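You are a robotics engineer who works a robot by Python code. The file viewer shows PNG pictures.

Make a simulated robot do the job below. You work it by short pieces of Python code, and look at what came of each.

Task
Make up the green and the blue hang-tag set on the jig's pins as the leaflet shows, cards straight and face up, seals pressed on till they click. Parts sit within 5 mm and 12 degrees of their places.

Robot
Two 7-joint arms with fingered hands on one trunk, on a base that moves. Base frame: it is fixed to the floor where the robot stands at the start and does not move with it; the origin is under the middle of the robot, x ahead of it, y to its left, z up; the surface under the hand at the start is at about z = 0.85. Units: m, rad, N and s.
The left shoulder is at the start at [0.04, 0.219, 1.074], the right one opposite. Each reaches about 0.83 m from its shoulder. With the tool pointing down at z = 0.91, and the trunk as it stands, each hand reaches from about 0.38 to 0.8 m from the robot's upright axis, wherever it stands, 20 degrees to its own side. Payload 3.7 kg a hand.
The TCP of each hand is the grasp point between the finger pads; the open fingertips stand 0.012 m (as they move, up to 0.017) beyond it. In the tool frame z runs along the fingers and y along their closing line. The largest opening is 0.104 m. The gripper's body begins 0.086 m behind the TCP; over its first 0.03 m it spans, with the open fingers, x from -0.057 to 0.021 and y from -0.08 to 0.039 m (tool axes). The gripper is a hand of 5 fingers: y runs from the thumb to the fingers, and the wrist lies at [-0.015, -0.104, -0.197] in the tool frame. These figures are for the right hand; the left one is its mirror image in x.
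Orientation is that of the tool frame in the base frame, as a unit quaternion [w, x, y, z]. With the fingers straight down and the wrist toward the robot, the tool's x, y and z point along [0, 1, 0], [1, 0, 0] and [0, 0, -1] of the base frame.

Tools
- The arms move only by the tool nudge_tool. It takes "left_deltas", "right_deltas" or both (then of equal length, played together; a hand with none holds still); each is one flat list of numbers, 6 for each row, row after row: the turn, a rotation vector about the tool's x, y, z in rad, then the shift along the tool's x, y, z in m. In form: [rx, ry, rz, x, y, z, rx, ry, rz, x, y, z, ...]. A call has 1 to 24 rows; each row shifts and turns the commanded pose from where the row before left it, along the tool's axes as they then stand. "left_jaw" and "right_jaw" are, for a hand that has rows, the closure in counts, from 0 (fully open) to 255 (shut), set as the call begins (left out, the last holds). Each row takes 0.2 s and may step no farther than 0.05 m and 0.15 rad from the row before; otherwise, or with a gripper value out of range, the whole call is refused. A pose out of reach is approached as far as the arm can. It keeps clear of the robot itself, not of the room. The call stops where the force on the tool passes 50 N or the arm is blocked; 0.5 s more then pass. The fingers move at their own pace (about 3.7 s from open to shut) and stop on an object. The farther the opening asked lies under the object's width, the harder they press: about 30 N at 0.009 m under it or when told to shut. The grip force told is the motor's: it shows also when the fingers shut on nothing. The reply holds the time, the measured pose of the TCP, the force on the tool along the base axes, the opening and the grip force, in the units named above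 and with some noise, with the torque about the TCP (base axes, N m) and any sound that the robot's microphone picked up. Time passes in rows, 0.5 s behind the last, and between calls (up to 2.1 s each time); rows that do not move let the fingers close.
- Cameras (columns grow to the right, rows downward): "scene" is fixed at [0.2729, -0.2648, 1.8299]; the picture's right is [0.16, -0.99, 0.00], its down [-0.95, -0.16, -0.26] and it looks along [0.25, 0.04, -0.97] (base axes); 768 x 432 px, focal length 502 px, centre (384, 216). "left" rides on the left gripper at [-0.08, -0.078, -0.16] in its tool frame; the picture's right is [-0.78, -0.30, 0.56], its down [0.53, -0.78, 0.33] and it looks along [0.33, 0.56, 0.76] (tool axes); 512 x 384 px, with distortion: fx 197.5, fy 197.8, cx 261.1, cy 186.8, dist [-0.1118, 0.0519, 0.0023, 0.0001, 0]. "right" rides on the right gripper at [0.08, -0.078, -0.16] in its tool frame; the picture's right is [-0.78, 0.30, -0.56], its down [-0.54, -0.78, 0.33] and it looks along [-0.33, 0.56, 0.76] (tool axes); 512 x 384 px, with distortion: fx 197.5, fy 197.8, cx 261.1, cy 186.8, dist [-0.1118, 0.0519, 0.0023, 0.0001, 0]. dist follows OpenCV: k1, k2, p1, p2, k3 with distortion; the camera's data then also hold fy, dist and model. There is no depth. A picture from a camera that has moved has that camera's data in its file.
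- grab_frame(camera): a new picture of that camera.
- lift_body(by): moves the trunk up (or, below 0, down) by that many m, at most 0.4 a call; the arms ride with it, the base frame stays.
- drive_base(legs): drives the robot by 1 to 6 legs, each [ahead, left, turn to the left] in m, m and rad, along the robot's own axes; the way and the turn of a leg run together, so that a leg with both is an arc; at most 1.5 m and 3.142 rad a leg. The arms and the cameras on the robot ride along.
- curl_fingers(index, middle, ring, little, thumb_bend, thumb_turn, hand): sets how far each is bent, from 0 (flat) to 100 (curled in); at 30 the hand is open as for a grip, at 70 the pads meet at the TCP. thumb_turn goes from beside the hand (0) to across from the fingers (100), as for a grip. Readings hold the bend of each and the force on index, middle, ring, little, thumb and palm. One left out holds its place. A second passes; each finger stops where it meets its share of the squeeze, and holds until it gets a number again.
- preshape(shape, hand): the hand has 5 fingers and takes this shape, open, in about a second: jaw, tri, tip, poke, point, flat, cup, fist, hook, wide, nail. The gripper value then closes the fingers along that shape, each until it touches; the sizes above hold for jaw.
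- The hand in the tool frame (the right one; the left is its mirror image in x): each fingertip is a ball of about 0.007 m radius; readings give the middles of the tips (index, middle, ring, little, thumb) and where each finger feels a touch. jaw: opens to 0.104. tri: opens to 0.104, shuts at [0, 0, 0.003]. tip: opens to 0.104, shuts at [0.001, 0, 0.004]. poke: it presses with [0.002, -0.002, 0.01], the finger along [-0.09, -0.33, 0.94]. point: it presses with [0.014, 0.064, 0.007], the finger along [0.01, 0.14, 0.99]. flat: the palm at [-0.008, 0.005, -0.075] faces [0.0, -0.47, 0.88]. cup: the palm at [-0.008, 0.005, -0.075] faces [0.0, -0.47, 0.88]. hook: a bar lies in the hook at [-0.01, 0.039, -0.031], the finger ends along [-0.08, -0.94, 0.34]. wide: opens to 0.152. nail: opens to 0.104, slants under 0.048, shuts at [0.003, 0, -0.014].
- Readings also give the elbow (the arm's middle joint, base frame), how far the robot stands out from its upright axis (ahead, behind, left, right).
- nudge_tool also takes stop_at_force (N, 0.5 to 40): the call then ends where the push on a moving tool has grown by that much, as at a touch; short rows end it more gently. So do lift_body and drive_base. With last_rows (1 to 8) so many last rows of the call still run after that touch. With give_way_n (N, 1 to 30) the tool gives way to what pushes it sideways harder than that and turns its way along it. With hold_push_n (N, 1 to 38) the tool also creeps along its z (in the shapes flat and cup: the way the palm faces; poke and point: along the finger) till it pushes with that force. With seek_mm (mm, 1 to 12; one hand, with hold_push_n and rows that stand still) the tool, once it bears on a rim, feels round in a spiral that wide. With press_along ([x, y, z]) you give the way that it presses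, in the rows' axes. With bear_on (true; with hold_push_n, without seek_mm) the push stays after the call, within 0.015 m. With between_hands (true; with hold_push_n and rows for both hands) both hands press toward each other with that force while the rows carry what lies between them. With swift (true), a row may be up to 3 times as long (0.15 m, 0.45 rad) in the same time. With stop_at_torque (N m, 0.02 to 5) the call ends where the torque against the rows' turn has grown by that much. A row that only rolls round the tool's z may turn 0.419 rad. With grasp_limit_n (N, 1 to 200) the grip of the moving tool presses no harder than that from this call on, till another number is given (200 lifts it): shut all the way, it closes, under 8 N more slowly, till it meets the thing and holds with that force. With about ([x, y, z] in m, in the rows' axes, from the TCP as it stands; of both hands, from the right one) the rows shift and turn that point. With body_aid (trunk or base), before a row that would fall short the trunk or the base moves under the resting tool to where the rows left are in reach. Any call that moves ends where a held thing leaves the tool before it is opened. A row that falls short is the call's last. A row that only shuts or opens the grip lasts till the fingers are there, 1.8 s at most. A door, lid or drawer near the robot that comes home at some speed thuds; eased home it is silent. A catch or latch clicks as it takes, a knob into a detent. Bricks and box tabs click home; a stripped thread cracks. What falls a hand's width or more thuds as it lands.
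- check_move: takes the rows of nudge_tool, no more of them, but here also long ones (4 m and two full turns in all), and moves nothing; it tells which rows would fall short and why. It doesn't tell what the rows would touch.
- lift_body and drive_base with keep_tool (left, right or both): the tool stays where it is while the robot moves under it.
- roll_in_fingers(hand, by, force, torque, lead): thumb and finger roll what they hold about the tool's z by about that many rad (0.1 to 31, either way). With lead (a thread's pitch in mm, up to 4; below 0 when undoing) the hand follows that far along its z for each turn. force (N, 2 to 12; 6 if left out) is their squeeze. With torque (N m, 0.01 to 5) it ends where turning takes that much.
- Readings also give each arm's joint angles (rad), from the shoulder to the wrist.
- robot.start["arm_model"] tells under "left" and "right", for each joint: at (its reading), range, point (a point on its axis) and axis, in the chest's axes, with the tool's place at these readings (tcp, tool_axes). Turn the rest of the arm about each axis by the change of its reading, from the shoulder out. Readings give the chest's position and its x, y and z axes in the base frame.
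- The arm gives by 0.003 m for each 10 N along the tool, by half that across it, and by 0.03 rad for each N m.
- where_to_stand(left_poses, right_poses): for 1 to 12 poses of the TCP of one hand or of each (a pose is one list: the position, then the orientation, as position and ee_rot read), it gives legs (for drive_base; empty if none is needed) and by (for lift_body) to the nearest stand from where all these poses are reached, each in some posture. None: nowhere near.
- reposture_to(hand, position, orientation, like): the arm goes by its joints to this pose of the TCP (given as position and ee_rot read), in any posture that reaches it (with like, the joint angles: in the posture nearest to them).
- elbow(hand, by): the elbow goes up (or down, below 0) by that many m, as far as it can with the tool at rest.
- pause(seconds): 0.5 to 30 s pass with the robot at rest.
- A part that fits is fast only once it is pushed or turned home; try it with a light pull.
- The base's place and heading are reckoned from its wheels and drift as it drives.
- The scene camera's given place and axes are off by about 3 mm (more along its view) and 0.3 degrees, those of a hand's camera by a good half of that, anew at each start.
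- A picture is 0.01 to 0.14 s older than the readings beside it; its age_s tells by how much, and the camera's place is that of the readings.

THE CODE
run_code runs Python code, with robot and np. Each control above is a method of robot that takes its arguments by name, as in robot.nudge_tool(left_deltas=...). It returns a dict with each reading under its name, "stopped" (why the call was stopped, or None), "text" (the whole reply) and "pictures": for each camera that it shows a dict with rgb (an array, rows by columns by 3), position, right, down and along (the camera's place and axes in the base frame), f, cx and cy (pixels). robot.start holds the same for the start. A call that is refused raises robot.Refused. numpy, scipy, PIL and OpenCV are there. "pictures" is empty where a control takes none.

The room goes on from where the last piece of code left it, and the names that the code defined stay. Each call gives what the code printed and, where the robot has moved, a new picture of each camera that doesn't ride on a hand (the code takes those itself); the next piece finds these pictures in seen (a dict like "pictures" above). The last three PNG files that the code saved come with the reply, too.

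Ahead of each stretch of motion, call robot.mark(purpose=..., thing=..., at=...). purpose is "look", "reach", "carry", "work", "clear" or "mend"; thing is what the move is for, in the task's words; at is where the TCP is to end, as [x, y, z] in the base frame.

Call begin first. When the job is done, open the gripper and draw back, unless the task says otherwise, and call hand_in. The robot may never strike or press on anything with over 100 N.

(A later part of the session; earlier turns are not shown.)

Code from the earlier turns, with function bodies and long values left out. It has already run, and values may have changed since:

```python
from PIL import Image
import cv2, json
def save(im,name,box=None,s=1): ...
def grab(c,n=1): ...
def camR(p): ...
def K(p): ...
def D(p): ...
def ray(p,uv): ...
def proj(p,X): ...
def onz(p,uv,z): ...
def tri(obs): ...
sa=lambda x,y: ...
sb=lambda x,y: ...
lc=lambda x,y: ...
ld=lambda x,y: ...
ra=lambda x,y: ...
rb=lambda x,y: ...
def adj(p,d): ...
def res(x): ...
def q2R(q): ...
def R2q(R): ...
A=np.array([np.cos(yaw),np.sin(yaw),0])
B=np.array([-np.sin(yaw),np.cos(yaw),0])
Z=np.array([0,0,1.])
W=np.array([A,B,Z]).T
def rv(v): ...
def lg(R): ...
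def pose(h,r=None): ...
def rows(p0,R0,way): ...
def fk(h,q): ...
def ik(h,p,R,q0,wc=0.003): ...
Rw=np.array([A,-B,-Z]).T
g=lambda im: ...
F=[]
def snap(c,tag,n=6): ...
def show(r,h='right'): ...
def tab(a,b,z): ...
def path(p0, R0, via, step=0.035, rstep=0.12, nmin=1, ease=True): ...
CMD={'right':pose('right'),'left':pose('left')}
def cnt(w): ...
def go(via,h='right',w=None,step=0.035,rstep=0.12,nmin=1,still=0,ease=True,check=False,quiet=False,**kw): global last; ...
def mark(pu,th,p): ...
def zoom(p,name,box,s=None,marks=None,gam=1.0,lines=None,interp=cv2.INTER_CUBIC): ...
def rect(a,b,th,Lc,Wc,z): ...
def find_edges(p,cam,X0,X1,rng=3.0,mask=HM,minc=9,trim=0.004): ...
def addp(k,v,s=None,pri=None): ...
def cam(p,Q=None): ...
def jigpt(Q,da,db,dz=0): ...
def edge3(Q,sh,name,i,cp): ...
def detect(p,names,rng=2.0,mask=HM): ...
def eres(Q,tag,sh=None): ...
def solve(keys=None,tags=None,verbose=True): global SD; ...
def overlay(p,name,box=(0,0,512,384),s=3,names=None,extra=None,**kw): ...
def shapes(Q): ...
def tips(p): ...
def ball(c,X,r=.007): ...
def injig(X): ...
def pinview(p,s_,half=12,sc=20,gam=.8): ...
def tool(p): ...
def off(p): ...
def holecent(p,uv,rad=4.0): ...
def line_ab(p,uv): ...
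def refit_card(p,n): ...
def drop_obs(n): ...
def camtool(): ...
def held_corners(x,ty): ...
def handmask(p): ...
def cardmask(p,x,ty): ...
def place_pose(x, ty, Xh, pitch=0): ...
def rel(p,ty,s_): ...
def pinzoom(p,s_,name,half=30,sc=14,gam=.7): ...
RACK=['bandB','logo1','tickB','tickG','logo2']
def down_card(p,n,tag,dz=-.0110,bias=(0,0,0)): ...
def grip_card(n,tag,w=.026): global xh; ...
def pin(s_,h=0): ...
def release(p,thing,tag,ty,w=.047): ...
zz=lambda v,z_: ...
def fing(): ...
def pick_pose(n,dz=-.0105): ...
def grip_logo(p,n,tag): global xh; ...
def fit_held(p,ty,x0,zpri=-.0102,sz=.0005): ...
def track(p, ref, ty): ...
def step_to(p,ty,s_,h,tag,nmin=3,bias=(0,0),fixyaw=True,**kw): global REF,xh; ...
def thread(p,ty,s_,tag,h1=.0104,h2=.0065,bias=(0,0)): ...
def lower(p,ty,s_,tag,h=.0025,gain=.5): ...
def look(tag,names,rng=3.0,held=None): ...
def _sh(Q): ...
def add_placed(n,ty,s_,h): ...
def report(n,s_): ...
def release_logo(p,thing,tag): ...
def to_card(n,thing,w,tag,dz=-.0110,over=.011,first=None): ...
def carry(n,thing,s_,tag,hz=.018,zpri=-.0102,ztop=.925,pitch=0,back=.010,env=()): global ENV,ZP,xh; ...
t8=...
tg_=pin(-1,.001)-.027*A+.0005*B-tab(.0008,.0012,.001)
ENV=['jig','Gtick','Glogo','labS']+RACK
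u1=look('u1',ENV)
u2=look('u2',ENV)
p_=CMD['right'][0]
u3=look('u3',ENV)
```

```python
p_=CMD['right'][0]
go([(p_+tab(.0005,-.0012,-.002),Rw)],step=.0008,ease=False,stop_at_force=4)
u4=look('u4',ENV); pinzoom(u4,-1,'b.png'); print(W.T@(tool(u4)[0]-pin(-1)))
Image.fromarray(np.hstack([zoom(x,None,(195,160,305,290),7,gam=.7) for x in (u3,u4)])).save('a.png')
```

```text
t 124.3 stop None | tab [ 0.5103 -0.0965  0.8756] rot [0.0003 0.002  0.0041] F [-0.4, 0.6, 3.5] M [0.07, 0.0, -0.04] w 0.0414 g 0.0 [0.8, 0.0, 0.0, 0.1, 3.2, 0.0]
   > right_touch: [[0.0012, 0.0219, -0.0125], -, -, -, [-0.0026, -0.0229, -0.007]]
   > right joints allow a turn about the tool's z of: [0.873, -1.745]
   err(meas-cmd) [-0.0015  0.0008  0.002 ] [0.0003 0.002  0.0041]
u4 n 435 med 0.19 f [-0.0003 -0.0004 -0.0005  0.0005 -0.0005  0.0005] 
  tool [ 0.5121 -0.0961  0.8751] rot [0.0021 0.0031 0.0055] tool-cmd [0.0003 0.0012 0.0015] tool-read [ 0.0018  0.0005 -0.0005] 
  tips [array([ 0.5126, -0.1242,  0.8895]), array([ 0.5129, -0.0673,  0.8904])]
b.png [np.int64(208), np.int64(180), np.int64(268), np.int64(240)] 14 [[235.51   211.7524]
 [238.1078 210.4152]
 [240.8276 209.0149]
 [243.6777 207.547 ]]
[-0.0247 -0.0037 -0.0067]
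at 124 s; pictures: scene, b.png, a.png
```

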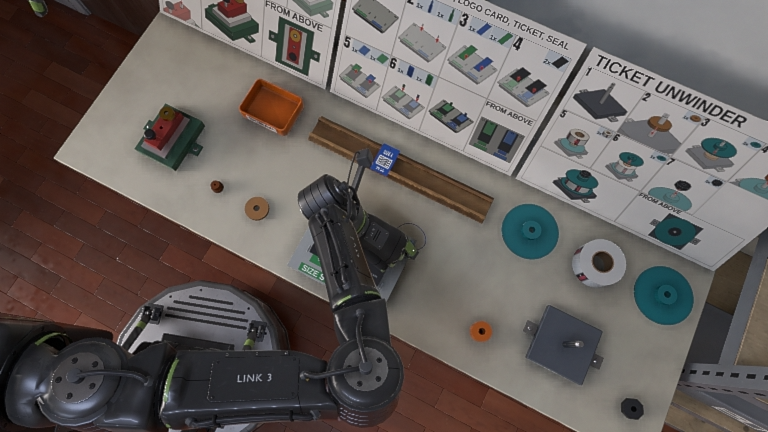

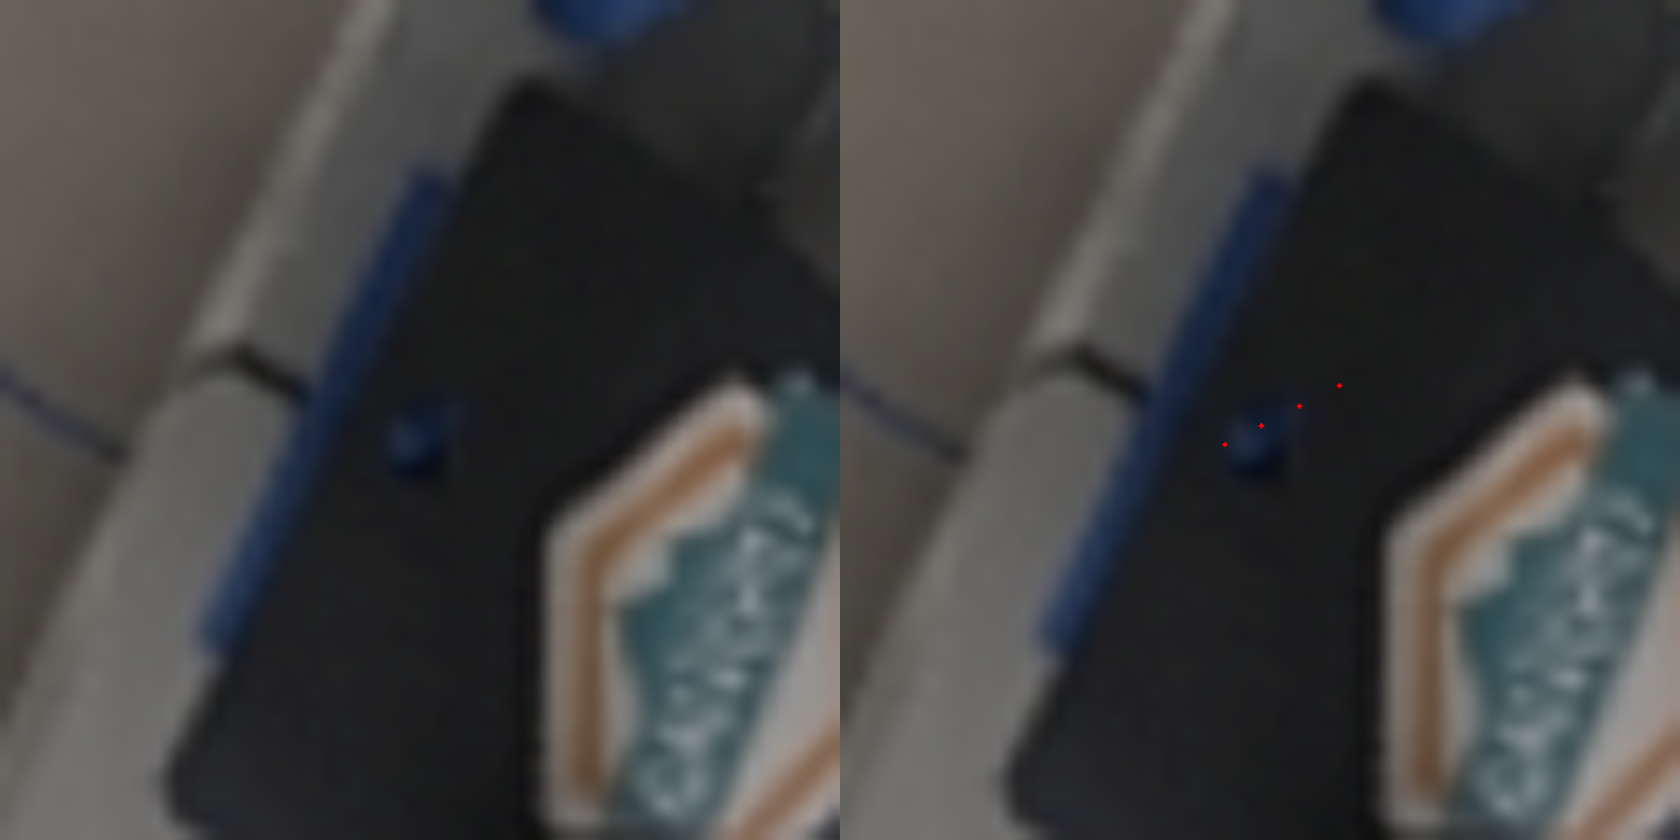

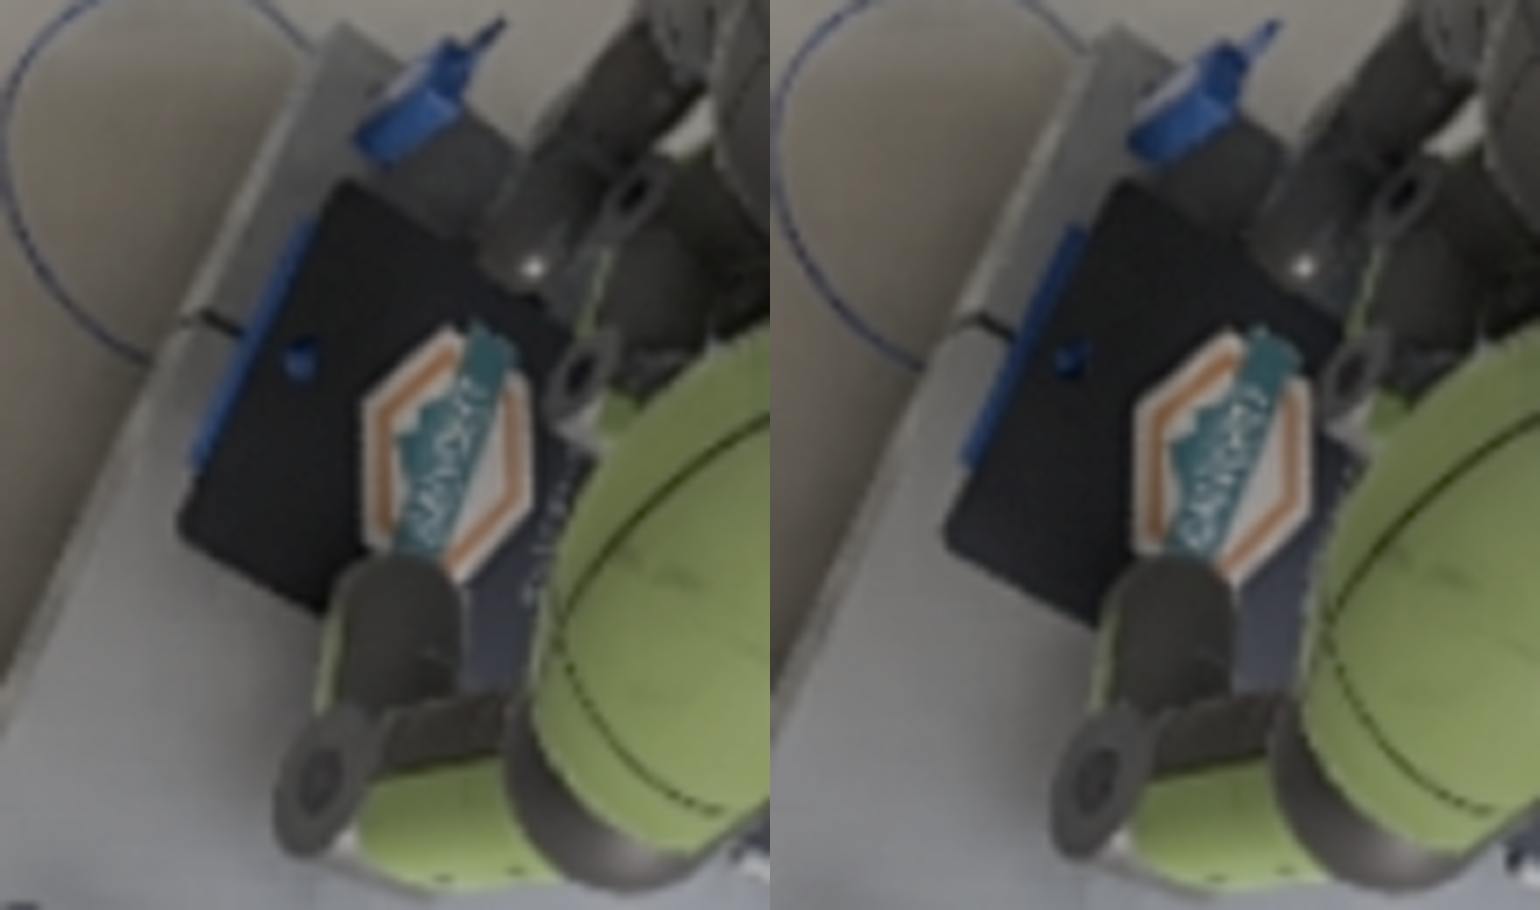

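```python
u5=look('u5',ENV)
zoom(u5,'a.png',(150,110,350,330),5,gam=.7); pinzoom(u5,-1,'b.png'); print(W.T@(CMD['right'][0]-pin(-1)))
```

```text
u5 n 437 med 0.19 f [-0.0003 -0.0004 -0.0006  0.0006 -0.0005  0.0005] 
  tool [ 0.5121 -0.0961  0.8751] rot [0.0021 0.0031 0.0055] tool-cmd [0.0003 0.0012 0.0015] tool-read [ 0.0018  0.0005 -0.0005] 
  tips [array([ 0.5126, -0.1242,  0.8895]), array([ 0.5129, -0.0673,  0.8904])]
a.png [150, 110, 350, 330] 5
b.png [np.int64(208), np.int64(180), np.int64(268), np.int64(240)] 14 [[235.5041 211.7536]
 [238.1017 210.4165]
 [240.8213 209.0161]
 [243.6712 207.5483]]
[-0.025  -0.0049 -0.0082]
at 124 s; pictures: a.png, b.png
```

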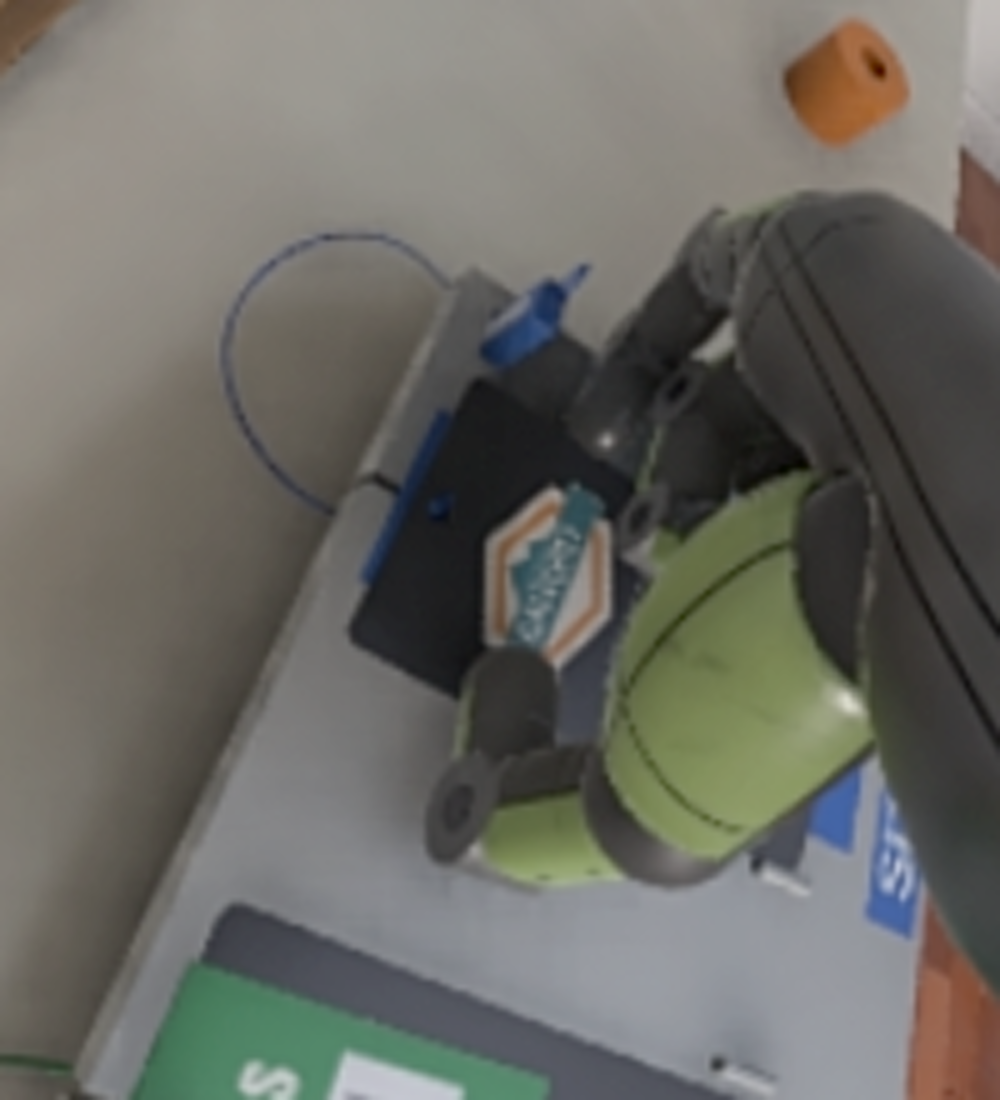

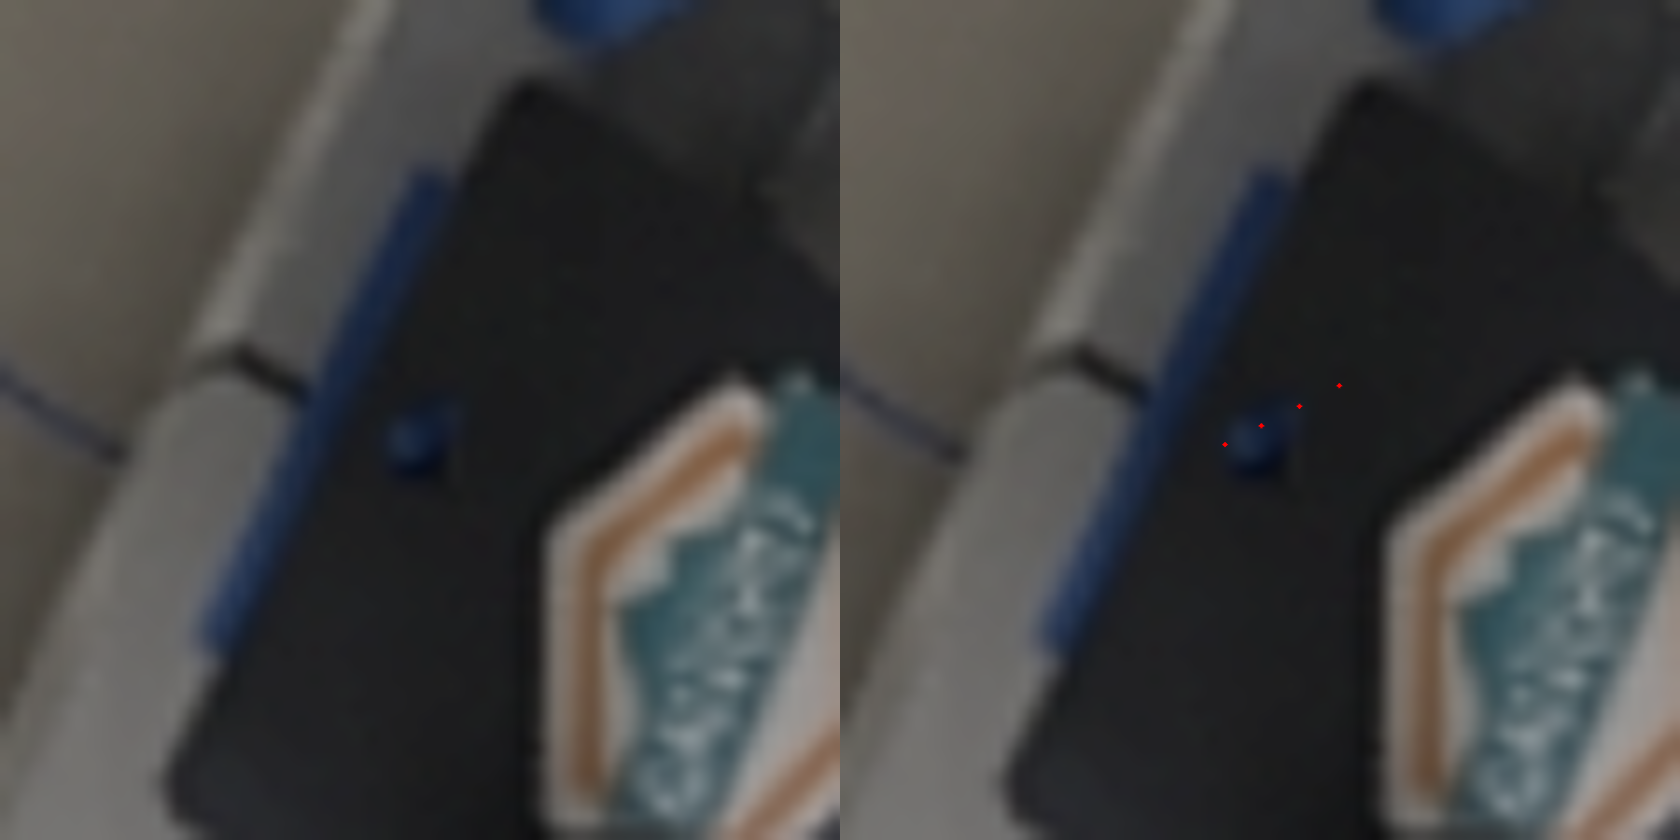

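```python
tgt=CMD['right'][0]+W@np.array([0,-.002,.0025]); mark('mend','blue set logo card',tgt)
go([(tgt,Rw)],w=.048,step=.002,nmin=3)
fing()
u6=look('u6',ENV)
Image.fromarray(np.hstack([zoom(x,None,(190,160,340,340),6,gam=.7) for x in (u5,u6)])).save('a.png'); pinzoom(u6,-1,'b.png')
```

```text
t 125.6 stop None | tab [ 0.5111 -0.0988  0.8766] rot [ 0.002  -0.0003  0.0041] F [-0.1, 1.0, 2.3] M [0.07, 0.0, 0.0] w 0.0482 g 0.0 [0.1, 0.0, 0.0, 0.0, 1.8, 0.1]
   > right_touch: [-, -, -, -, [-0.0037, -0.0288, -0.0046]]
   > right joints allow a turn about the tool's z of: [0.873, -1.745]
   err(meas-cmd) [-0.0007  0.0005  0.0005] [ 0.002  -0.0003  0.0041]
   w 0.0482 [ 0.001   0.0316 -0.0142] [-0.0006 -0.0342 -0.0143] dist 0.0658 [59.0, 93.0, 95.0, 96.0, 38.0, 100.0]
u6 n 393 med 0.22 f [ 0.0005  0.0003 -0.0002  0.0003 -0.0001  0.0003] 
  tool [ 0.5119 -0.0984  0.8765] rot [0.0025 0.002  0.0047] tool-cmd [0.0001 0.0009 0.0004] tool-read [ 0.0008  0.0004 -0.0001] 
  tips [array([ 0.5127, -0.13  ,  0.8906]), array([ 0.5114, -0.0642,  0.8909])]
b.png [np.int64(206), np.int64(182), np.int64(266), np.int64(242)] 14 [[233.6445 214.1947]
 [236.2051 212.9183]
 [238.8864 211.5813]
 [241.6967 210.1795]]
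at 126 s; pictures: scene, a.png, b.png
```

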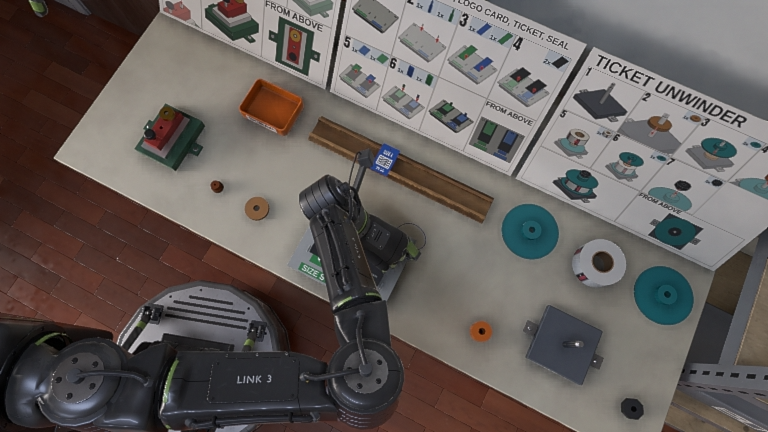

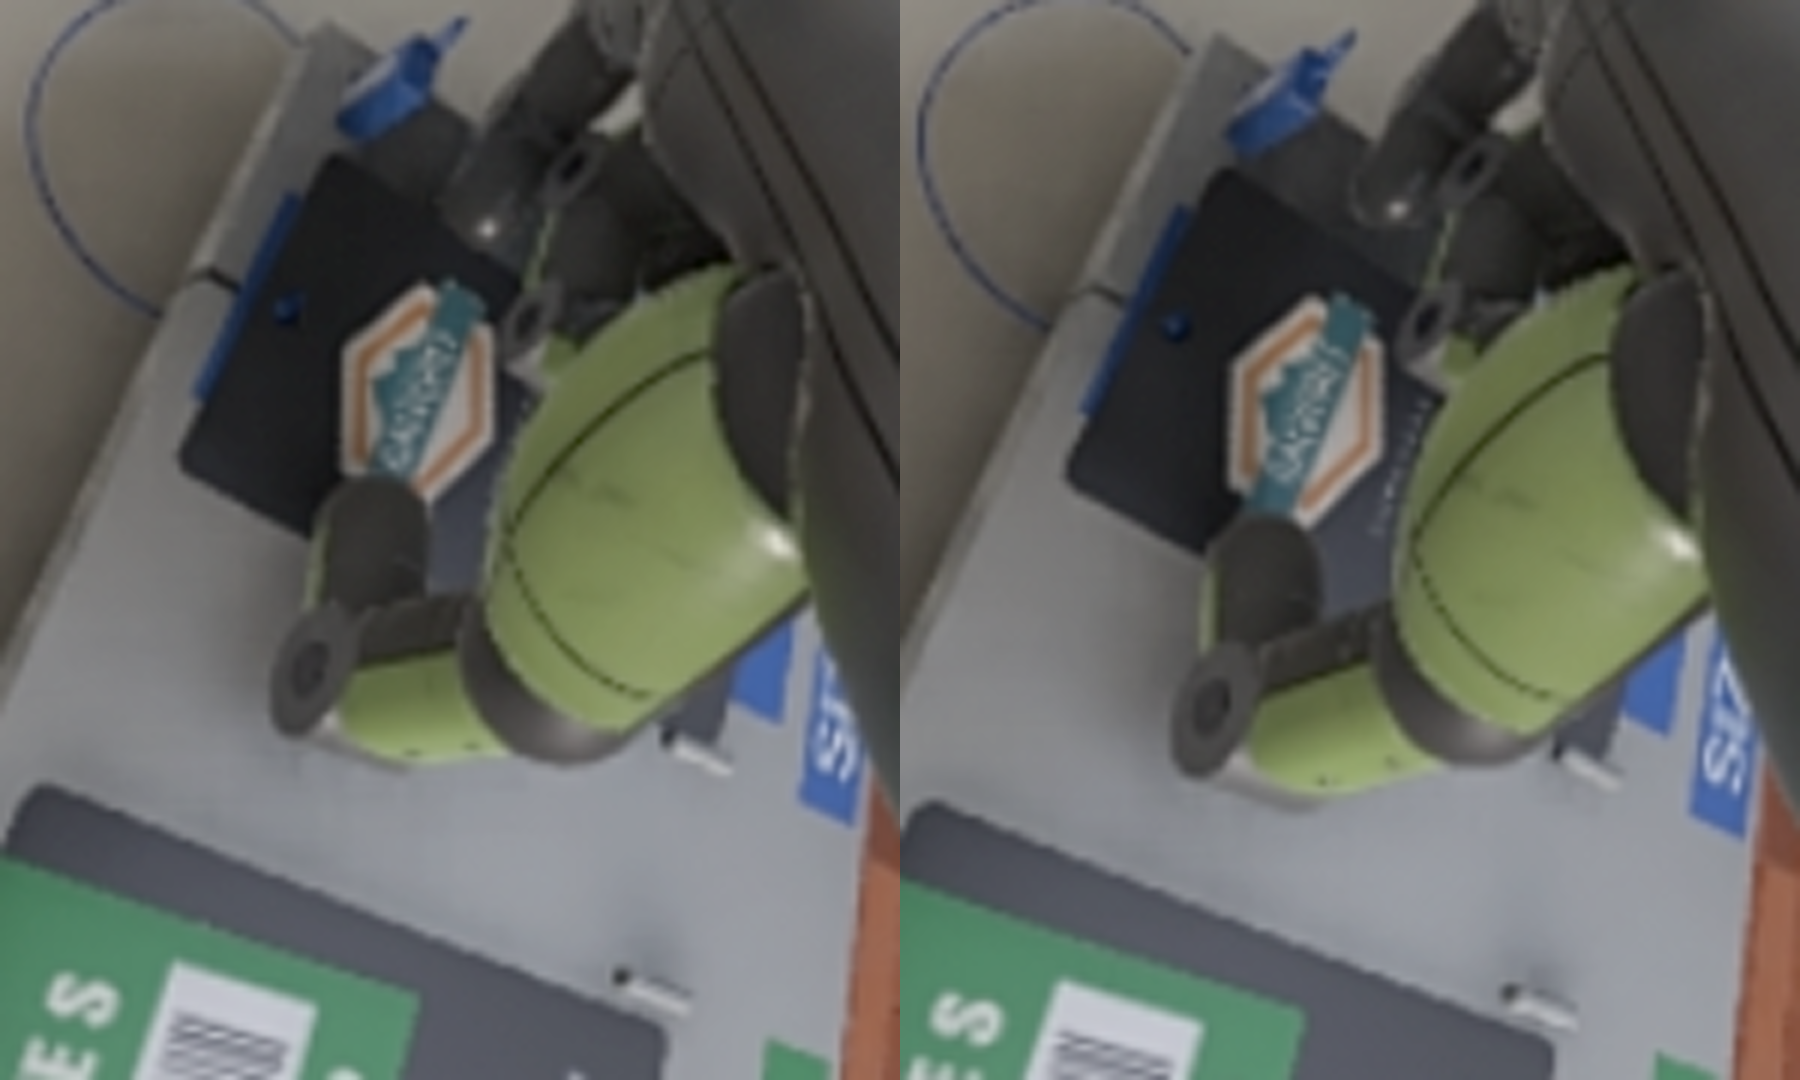

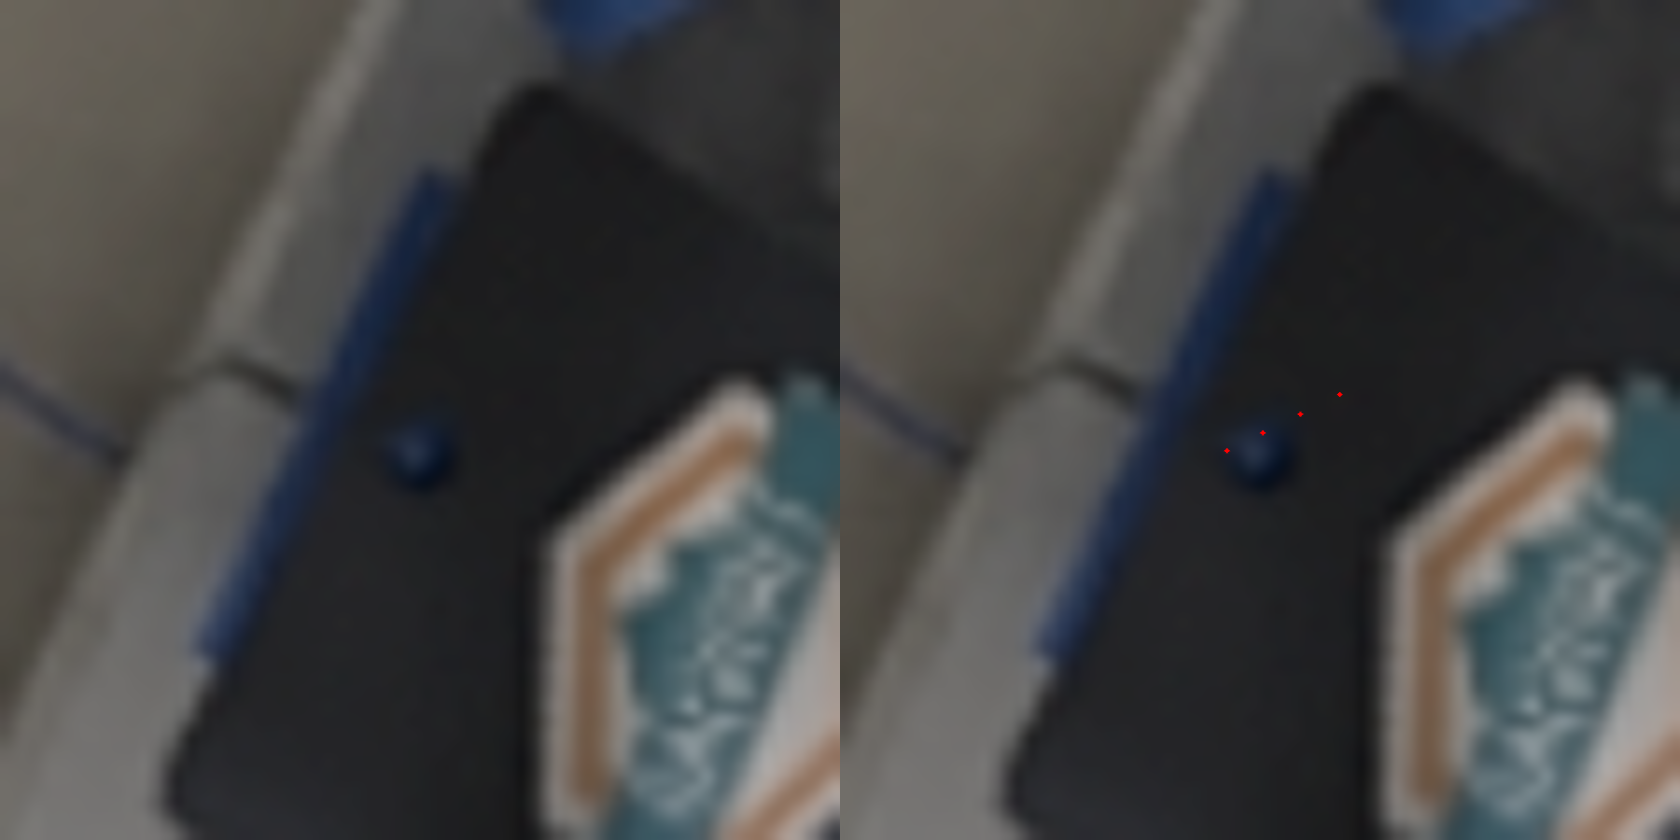

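```python
tgt=CMD['right'][0]+W@np.array([0,0,.014]); mark('clear','blue set logo card',tgt)
go([(tgt,Rw)],step=.004,nmin=4)
u7=look('u7',ENV)
Image.fromarray(np.hstack([zoom(x,None,(190,160,340,340),6,gam=.7) for x in (u6,u7)])).save('a.png'); pinzoom(u7,-1,'b.png')
add_placed('Blogo',1,-1,.002); overlay(u7,'c.png',(170,150,350,340),6,names=['Blogo','Glogo','Gtick','jig'],gam=.7);
```

```text
t 127.1 stop None | tab [ 0.5119 -0.0979  0.8913] rot [-0.0023 -0.0017  0.006 ] F [-0.1, -0.5, -0.8] M [0.0, 0.02, -0.01] w 0.048 g 0.0 [0.0, 0.1, 0.0, 0.1, 0.0, 0.0]
   > right joints allow a turn about the tool's z of: [0.873, -1.745]
   err(meas-cmd) [0.0001 0.0014 0.0012] [-0.0023 -0.0017  0.006 ]
u7 n 483 med 0.19 f [ 0.0009 -0.0002 -0.0003  0.0001 -0.      0.001 ] 
  tool [ 0.5122 -0.0973  0.8905] rot [-0.0009  0.0011  0.0056] tool-cmd [0.0004 0.0019 0.0004] tool-read [ 0.0004  0.0006 -0.0008] 
  tips [array([ 0.513 , -0.1289,  0.9047]), array([ 0.513 , -0.0652,  0.9042])]
b.png [np.int64(200), np.int64(185), np.int64(260), np.int64(245)] 14 [[227.8149 216.7256]
 [230.0976 215.5726]
 [232.4812 214.3683]
 [234.9723 213.1093]]
c.png [170, 150, 350, 340] 6
at 127 s; pictures: scene, a.png, b.png, c.png
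```

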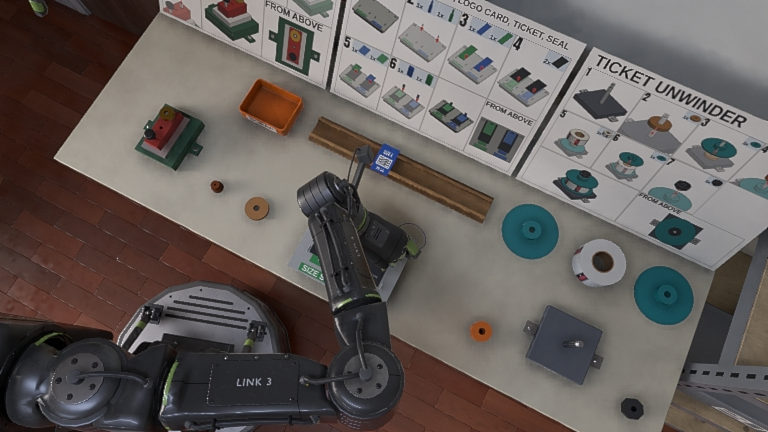

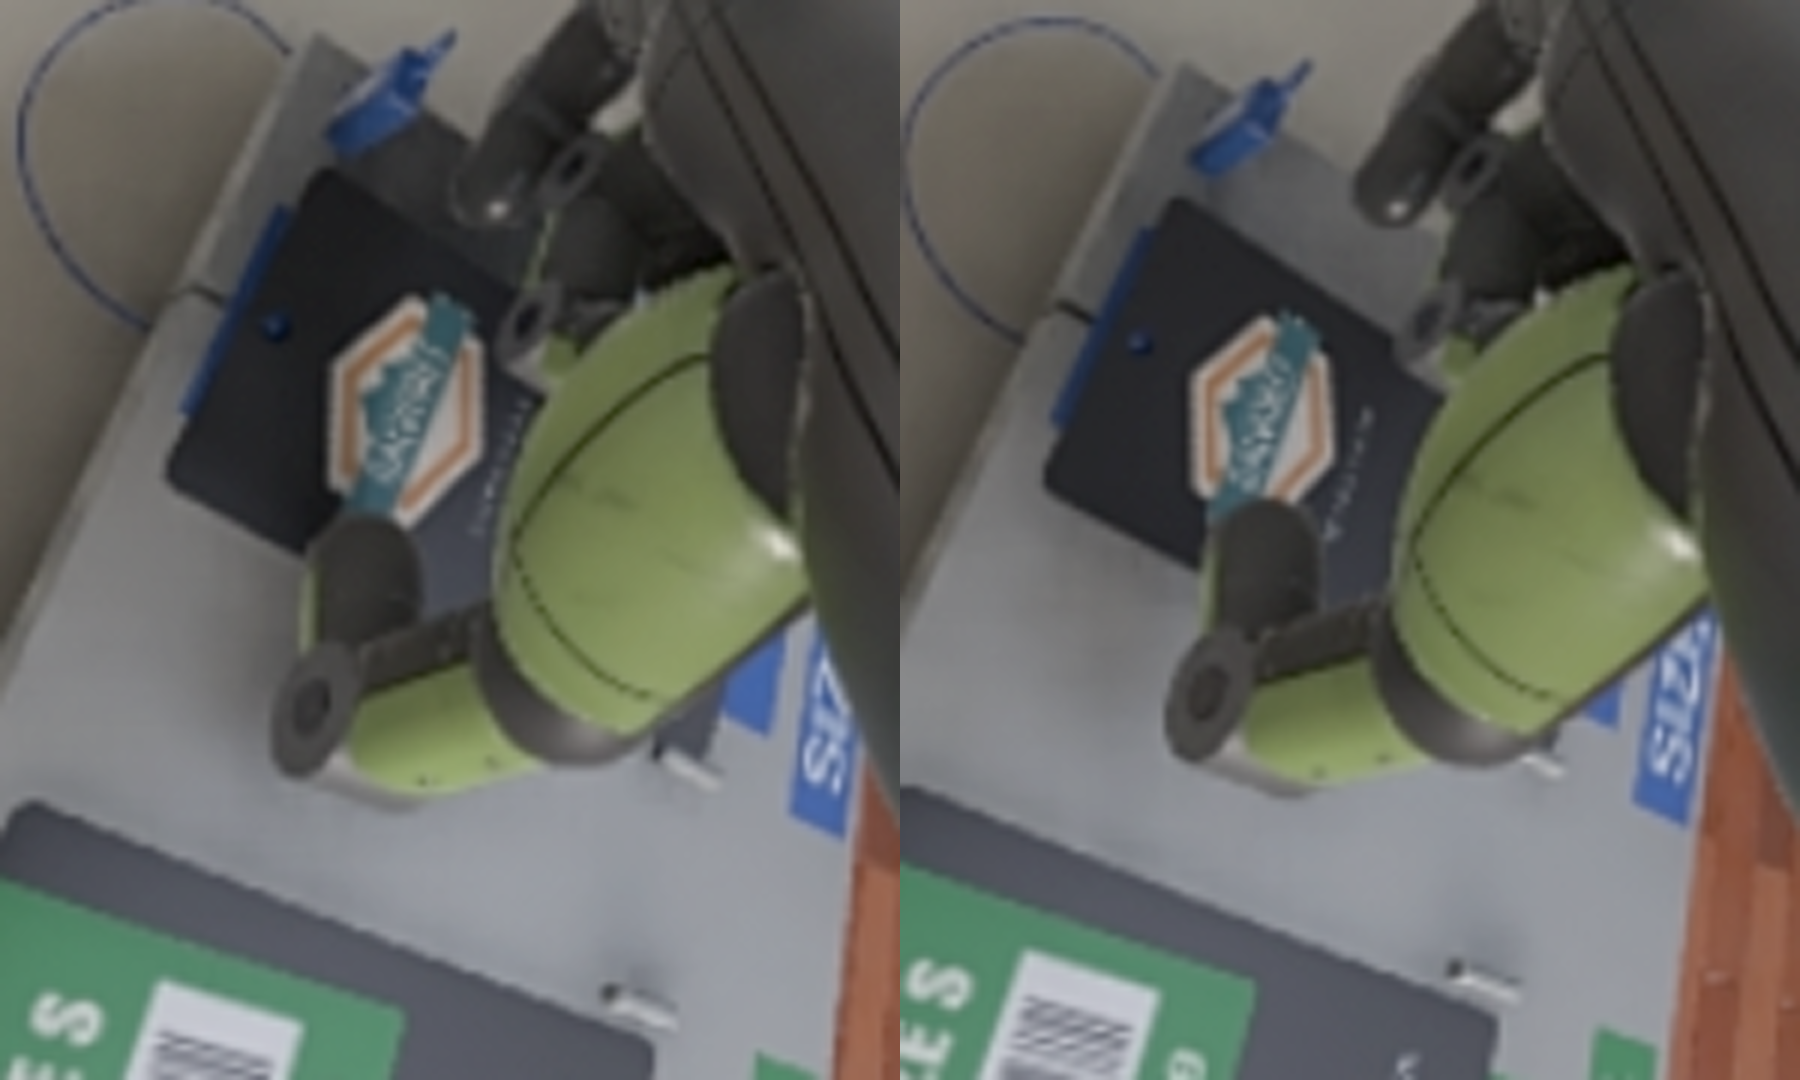

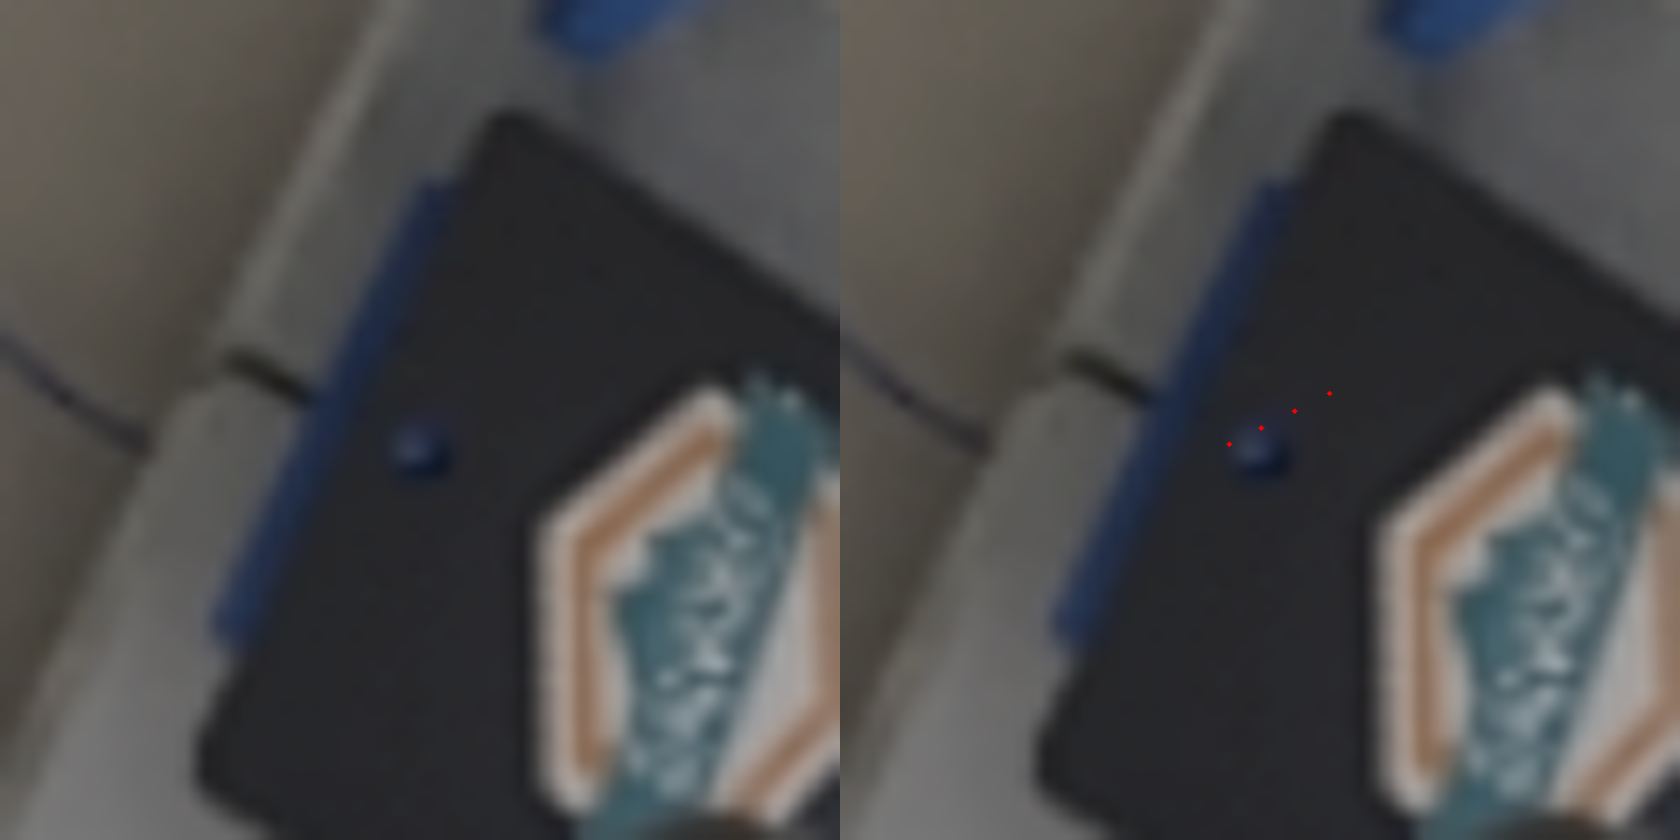

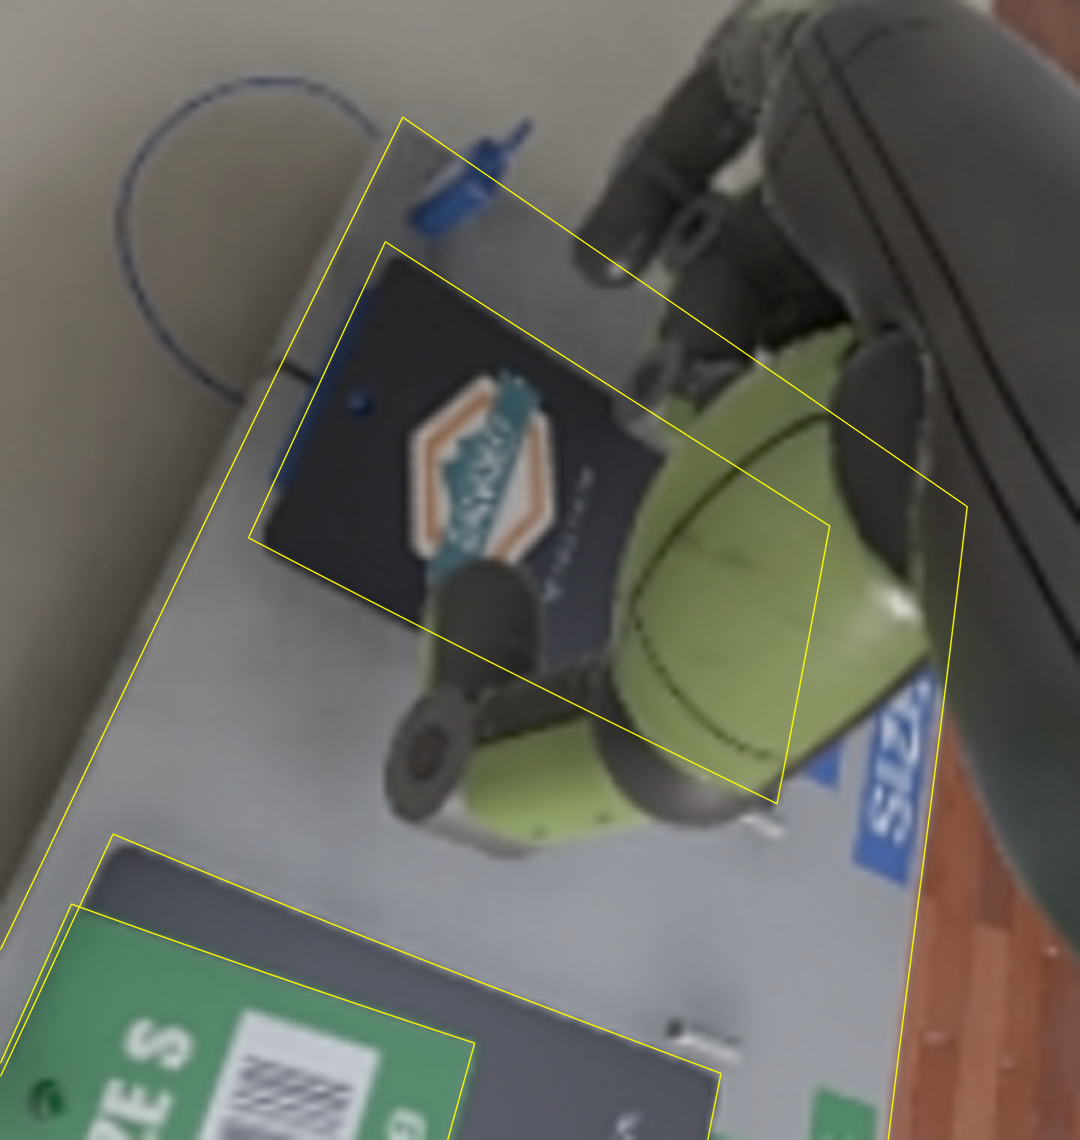

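```python
FR={p['tag']:p for p in F}
def strip(items,name,half=10,sc=22,gam=.5,cols=4):
    ims=[]
    for t,s_ in items:
        p={p['tag']:p for p in F}[t]; u=proj(cam(p),[pin(s_,h) for h in (0,.005,.010,.015)]); m=u[1].astype(int); bx=[m[0]-half,m[1]-half,m[0]+half,m[1]+half]
        im=zoom(p,None,bx,sc,marks=u,gam=gam); cv2.putText(im,t+(' G' if s_>0 else ' B'),(5,25),0,.8,(255,255,0),2); ims.append(im)
    while len(ims)%cols: ims.append(ims[0]*0)
    Image.fromarray(np.vstack([np.hstack(ims[i:i+cols]) for i in range(0,len(ims),cols)])).save(name)
strip([('b4',-1),('b8',-1),('m4',-1),('m7',-1),('m8',-1),('u1',-1),('u2',-1),('u3',-1),('u5',-1),('u6',-1),('u7',-1),('t8',-1)],'a.png')
strip([('g1',1),('g5',1),('l10',1),('l14',1),('t4',1),('t8',1),('b4',1),('m4',1),('m8',1),('u1',1),('u6',1),('u7',1)],'b.png')
```

```text
at 127 s; pictures: a.png, b.png
```

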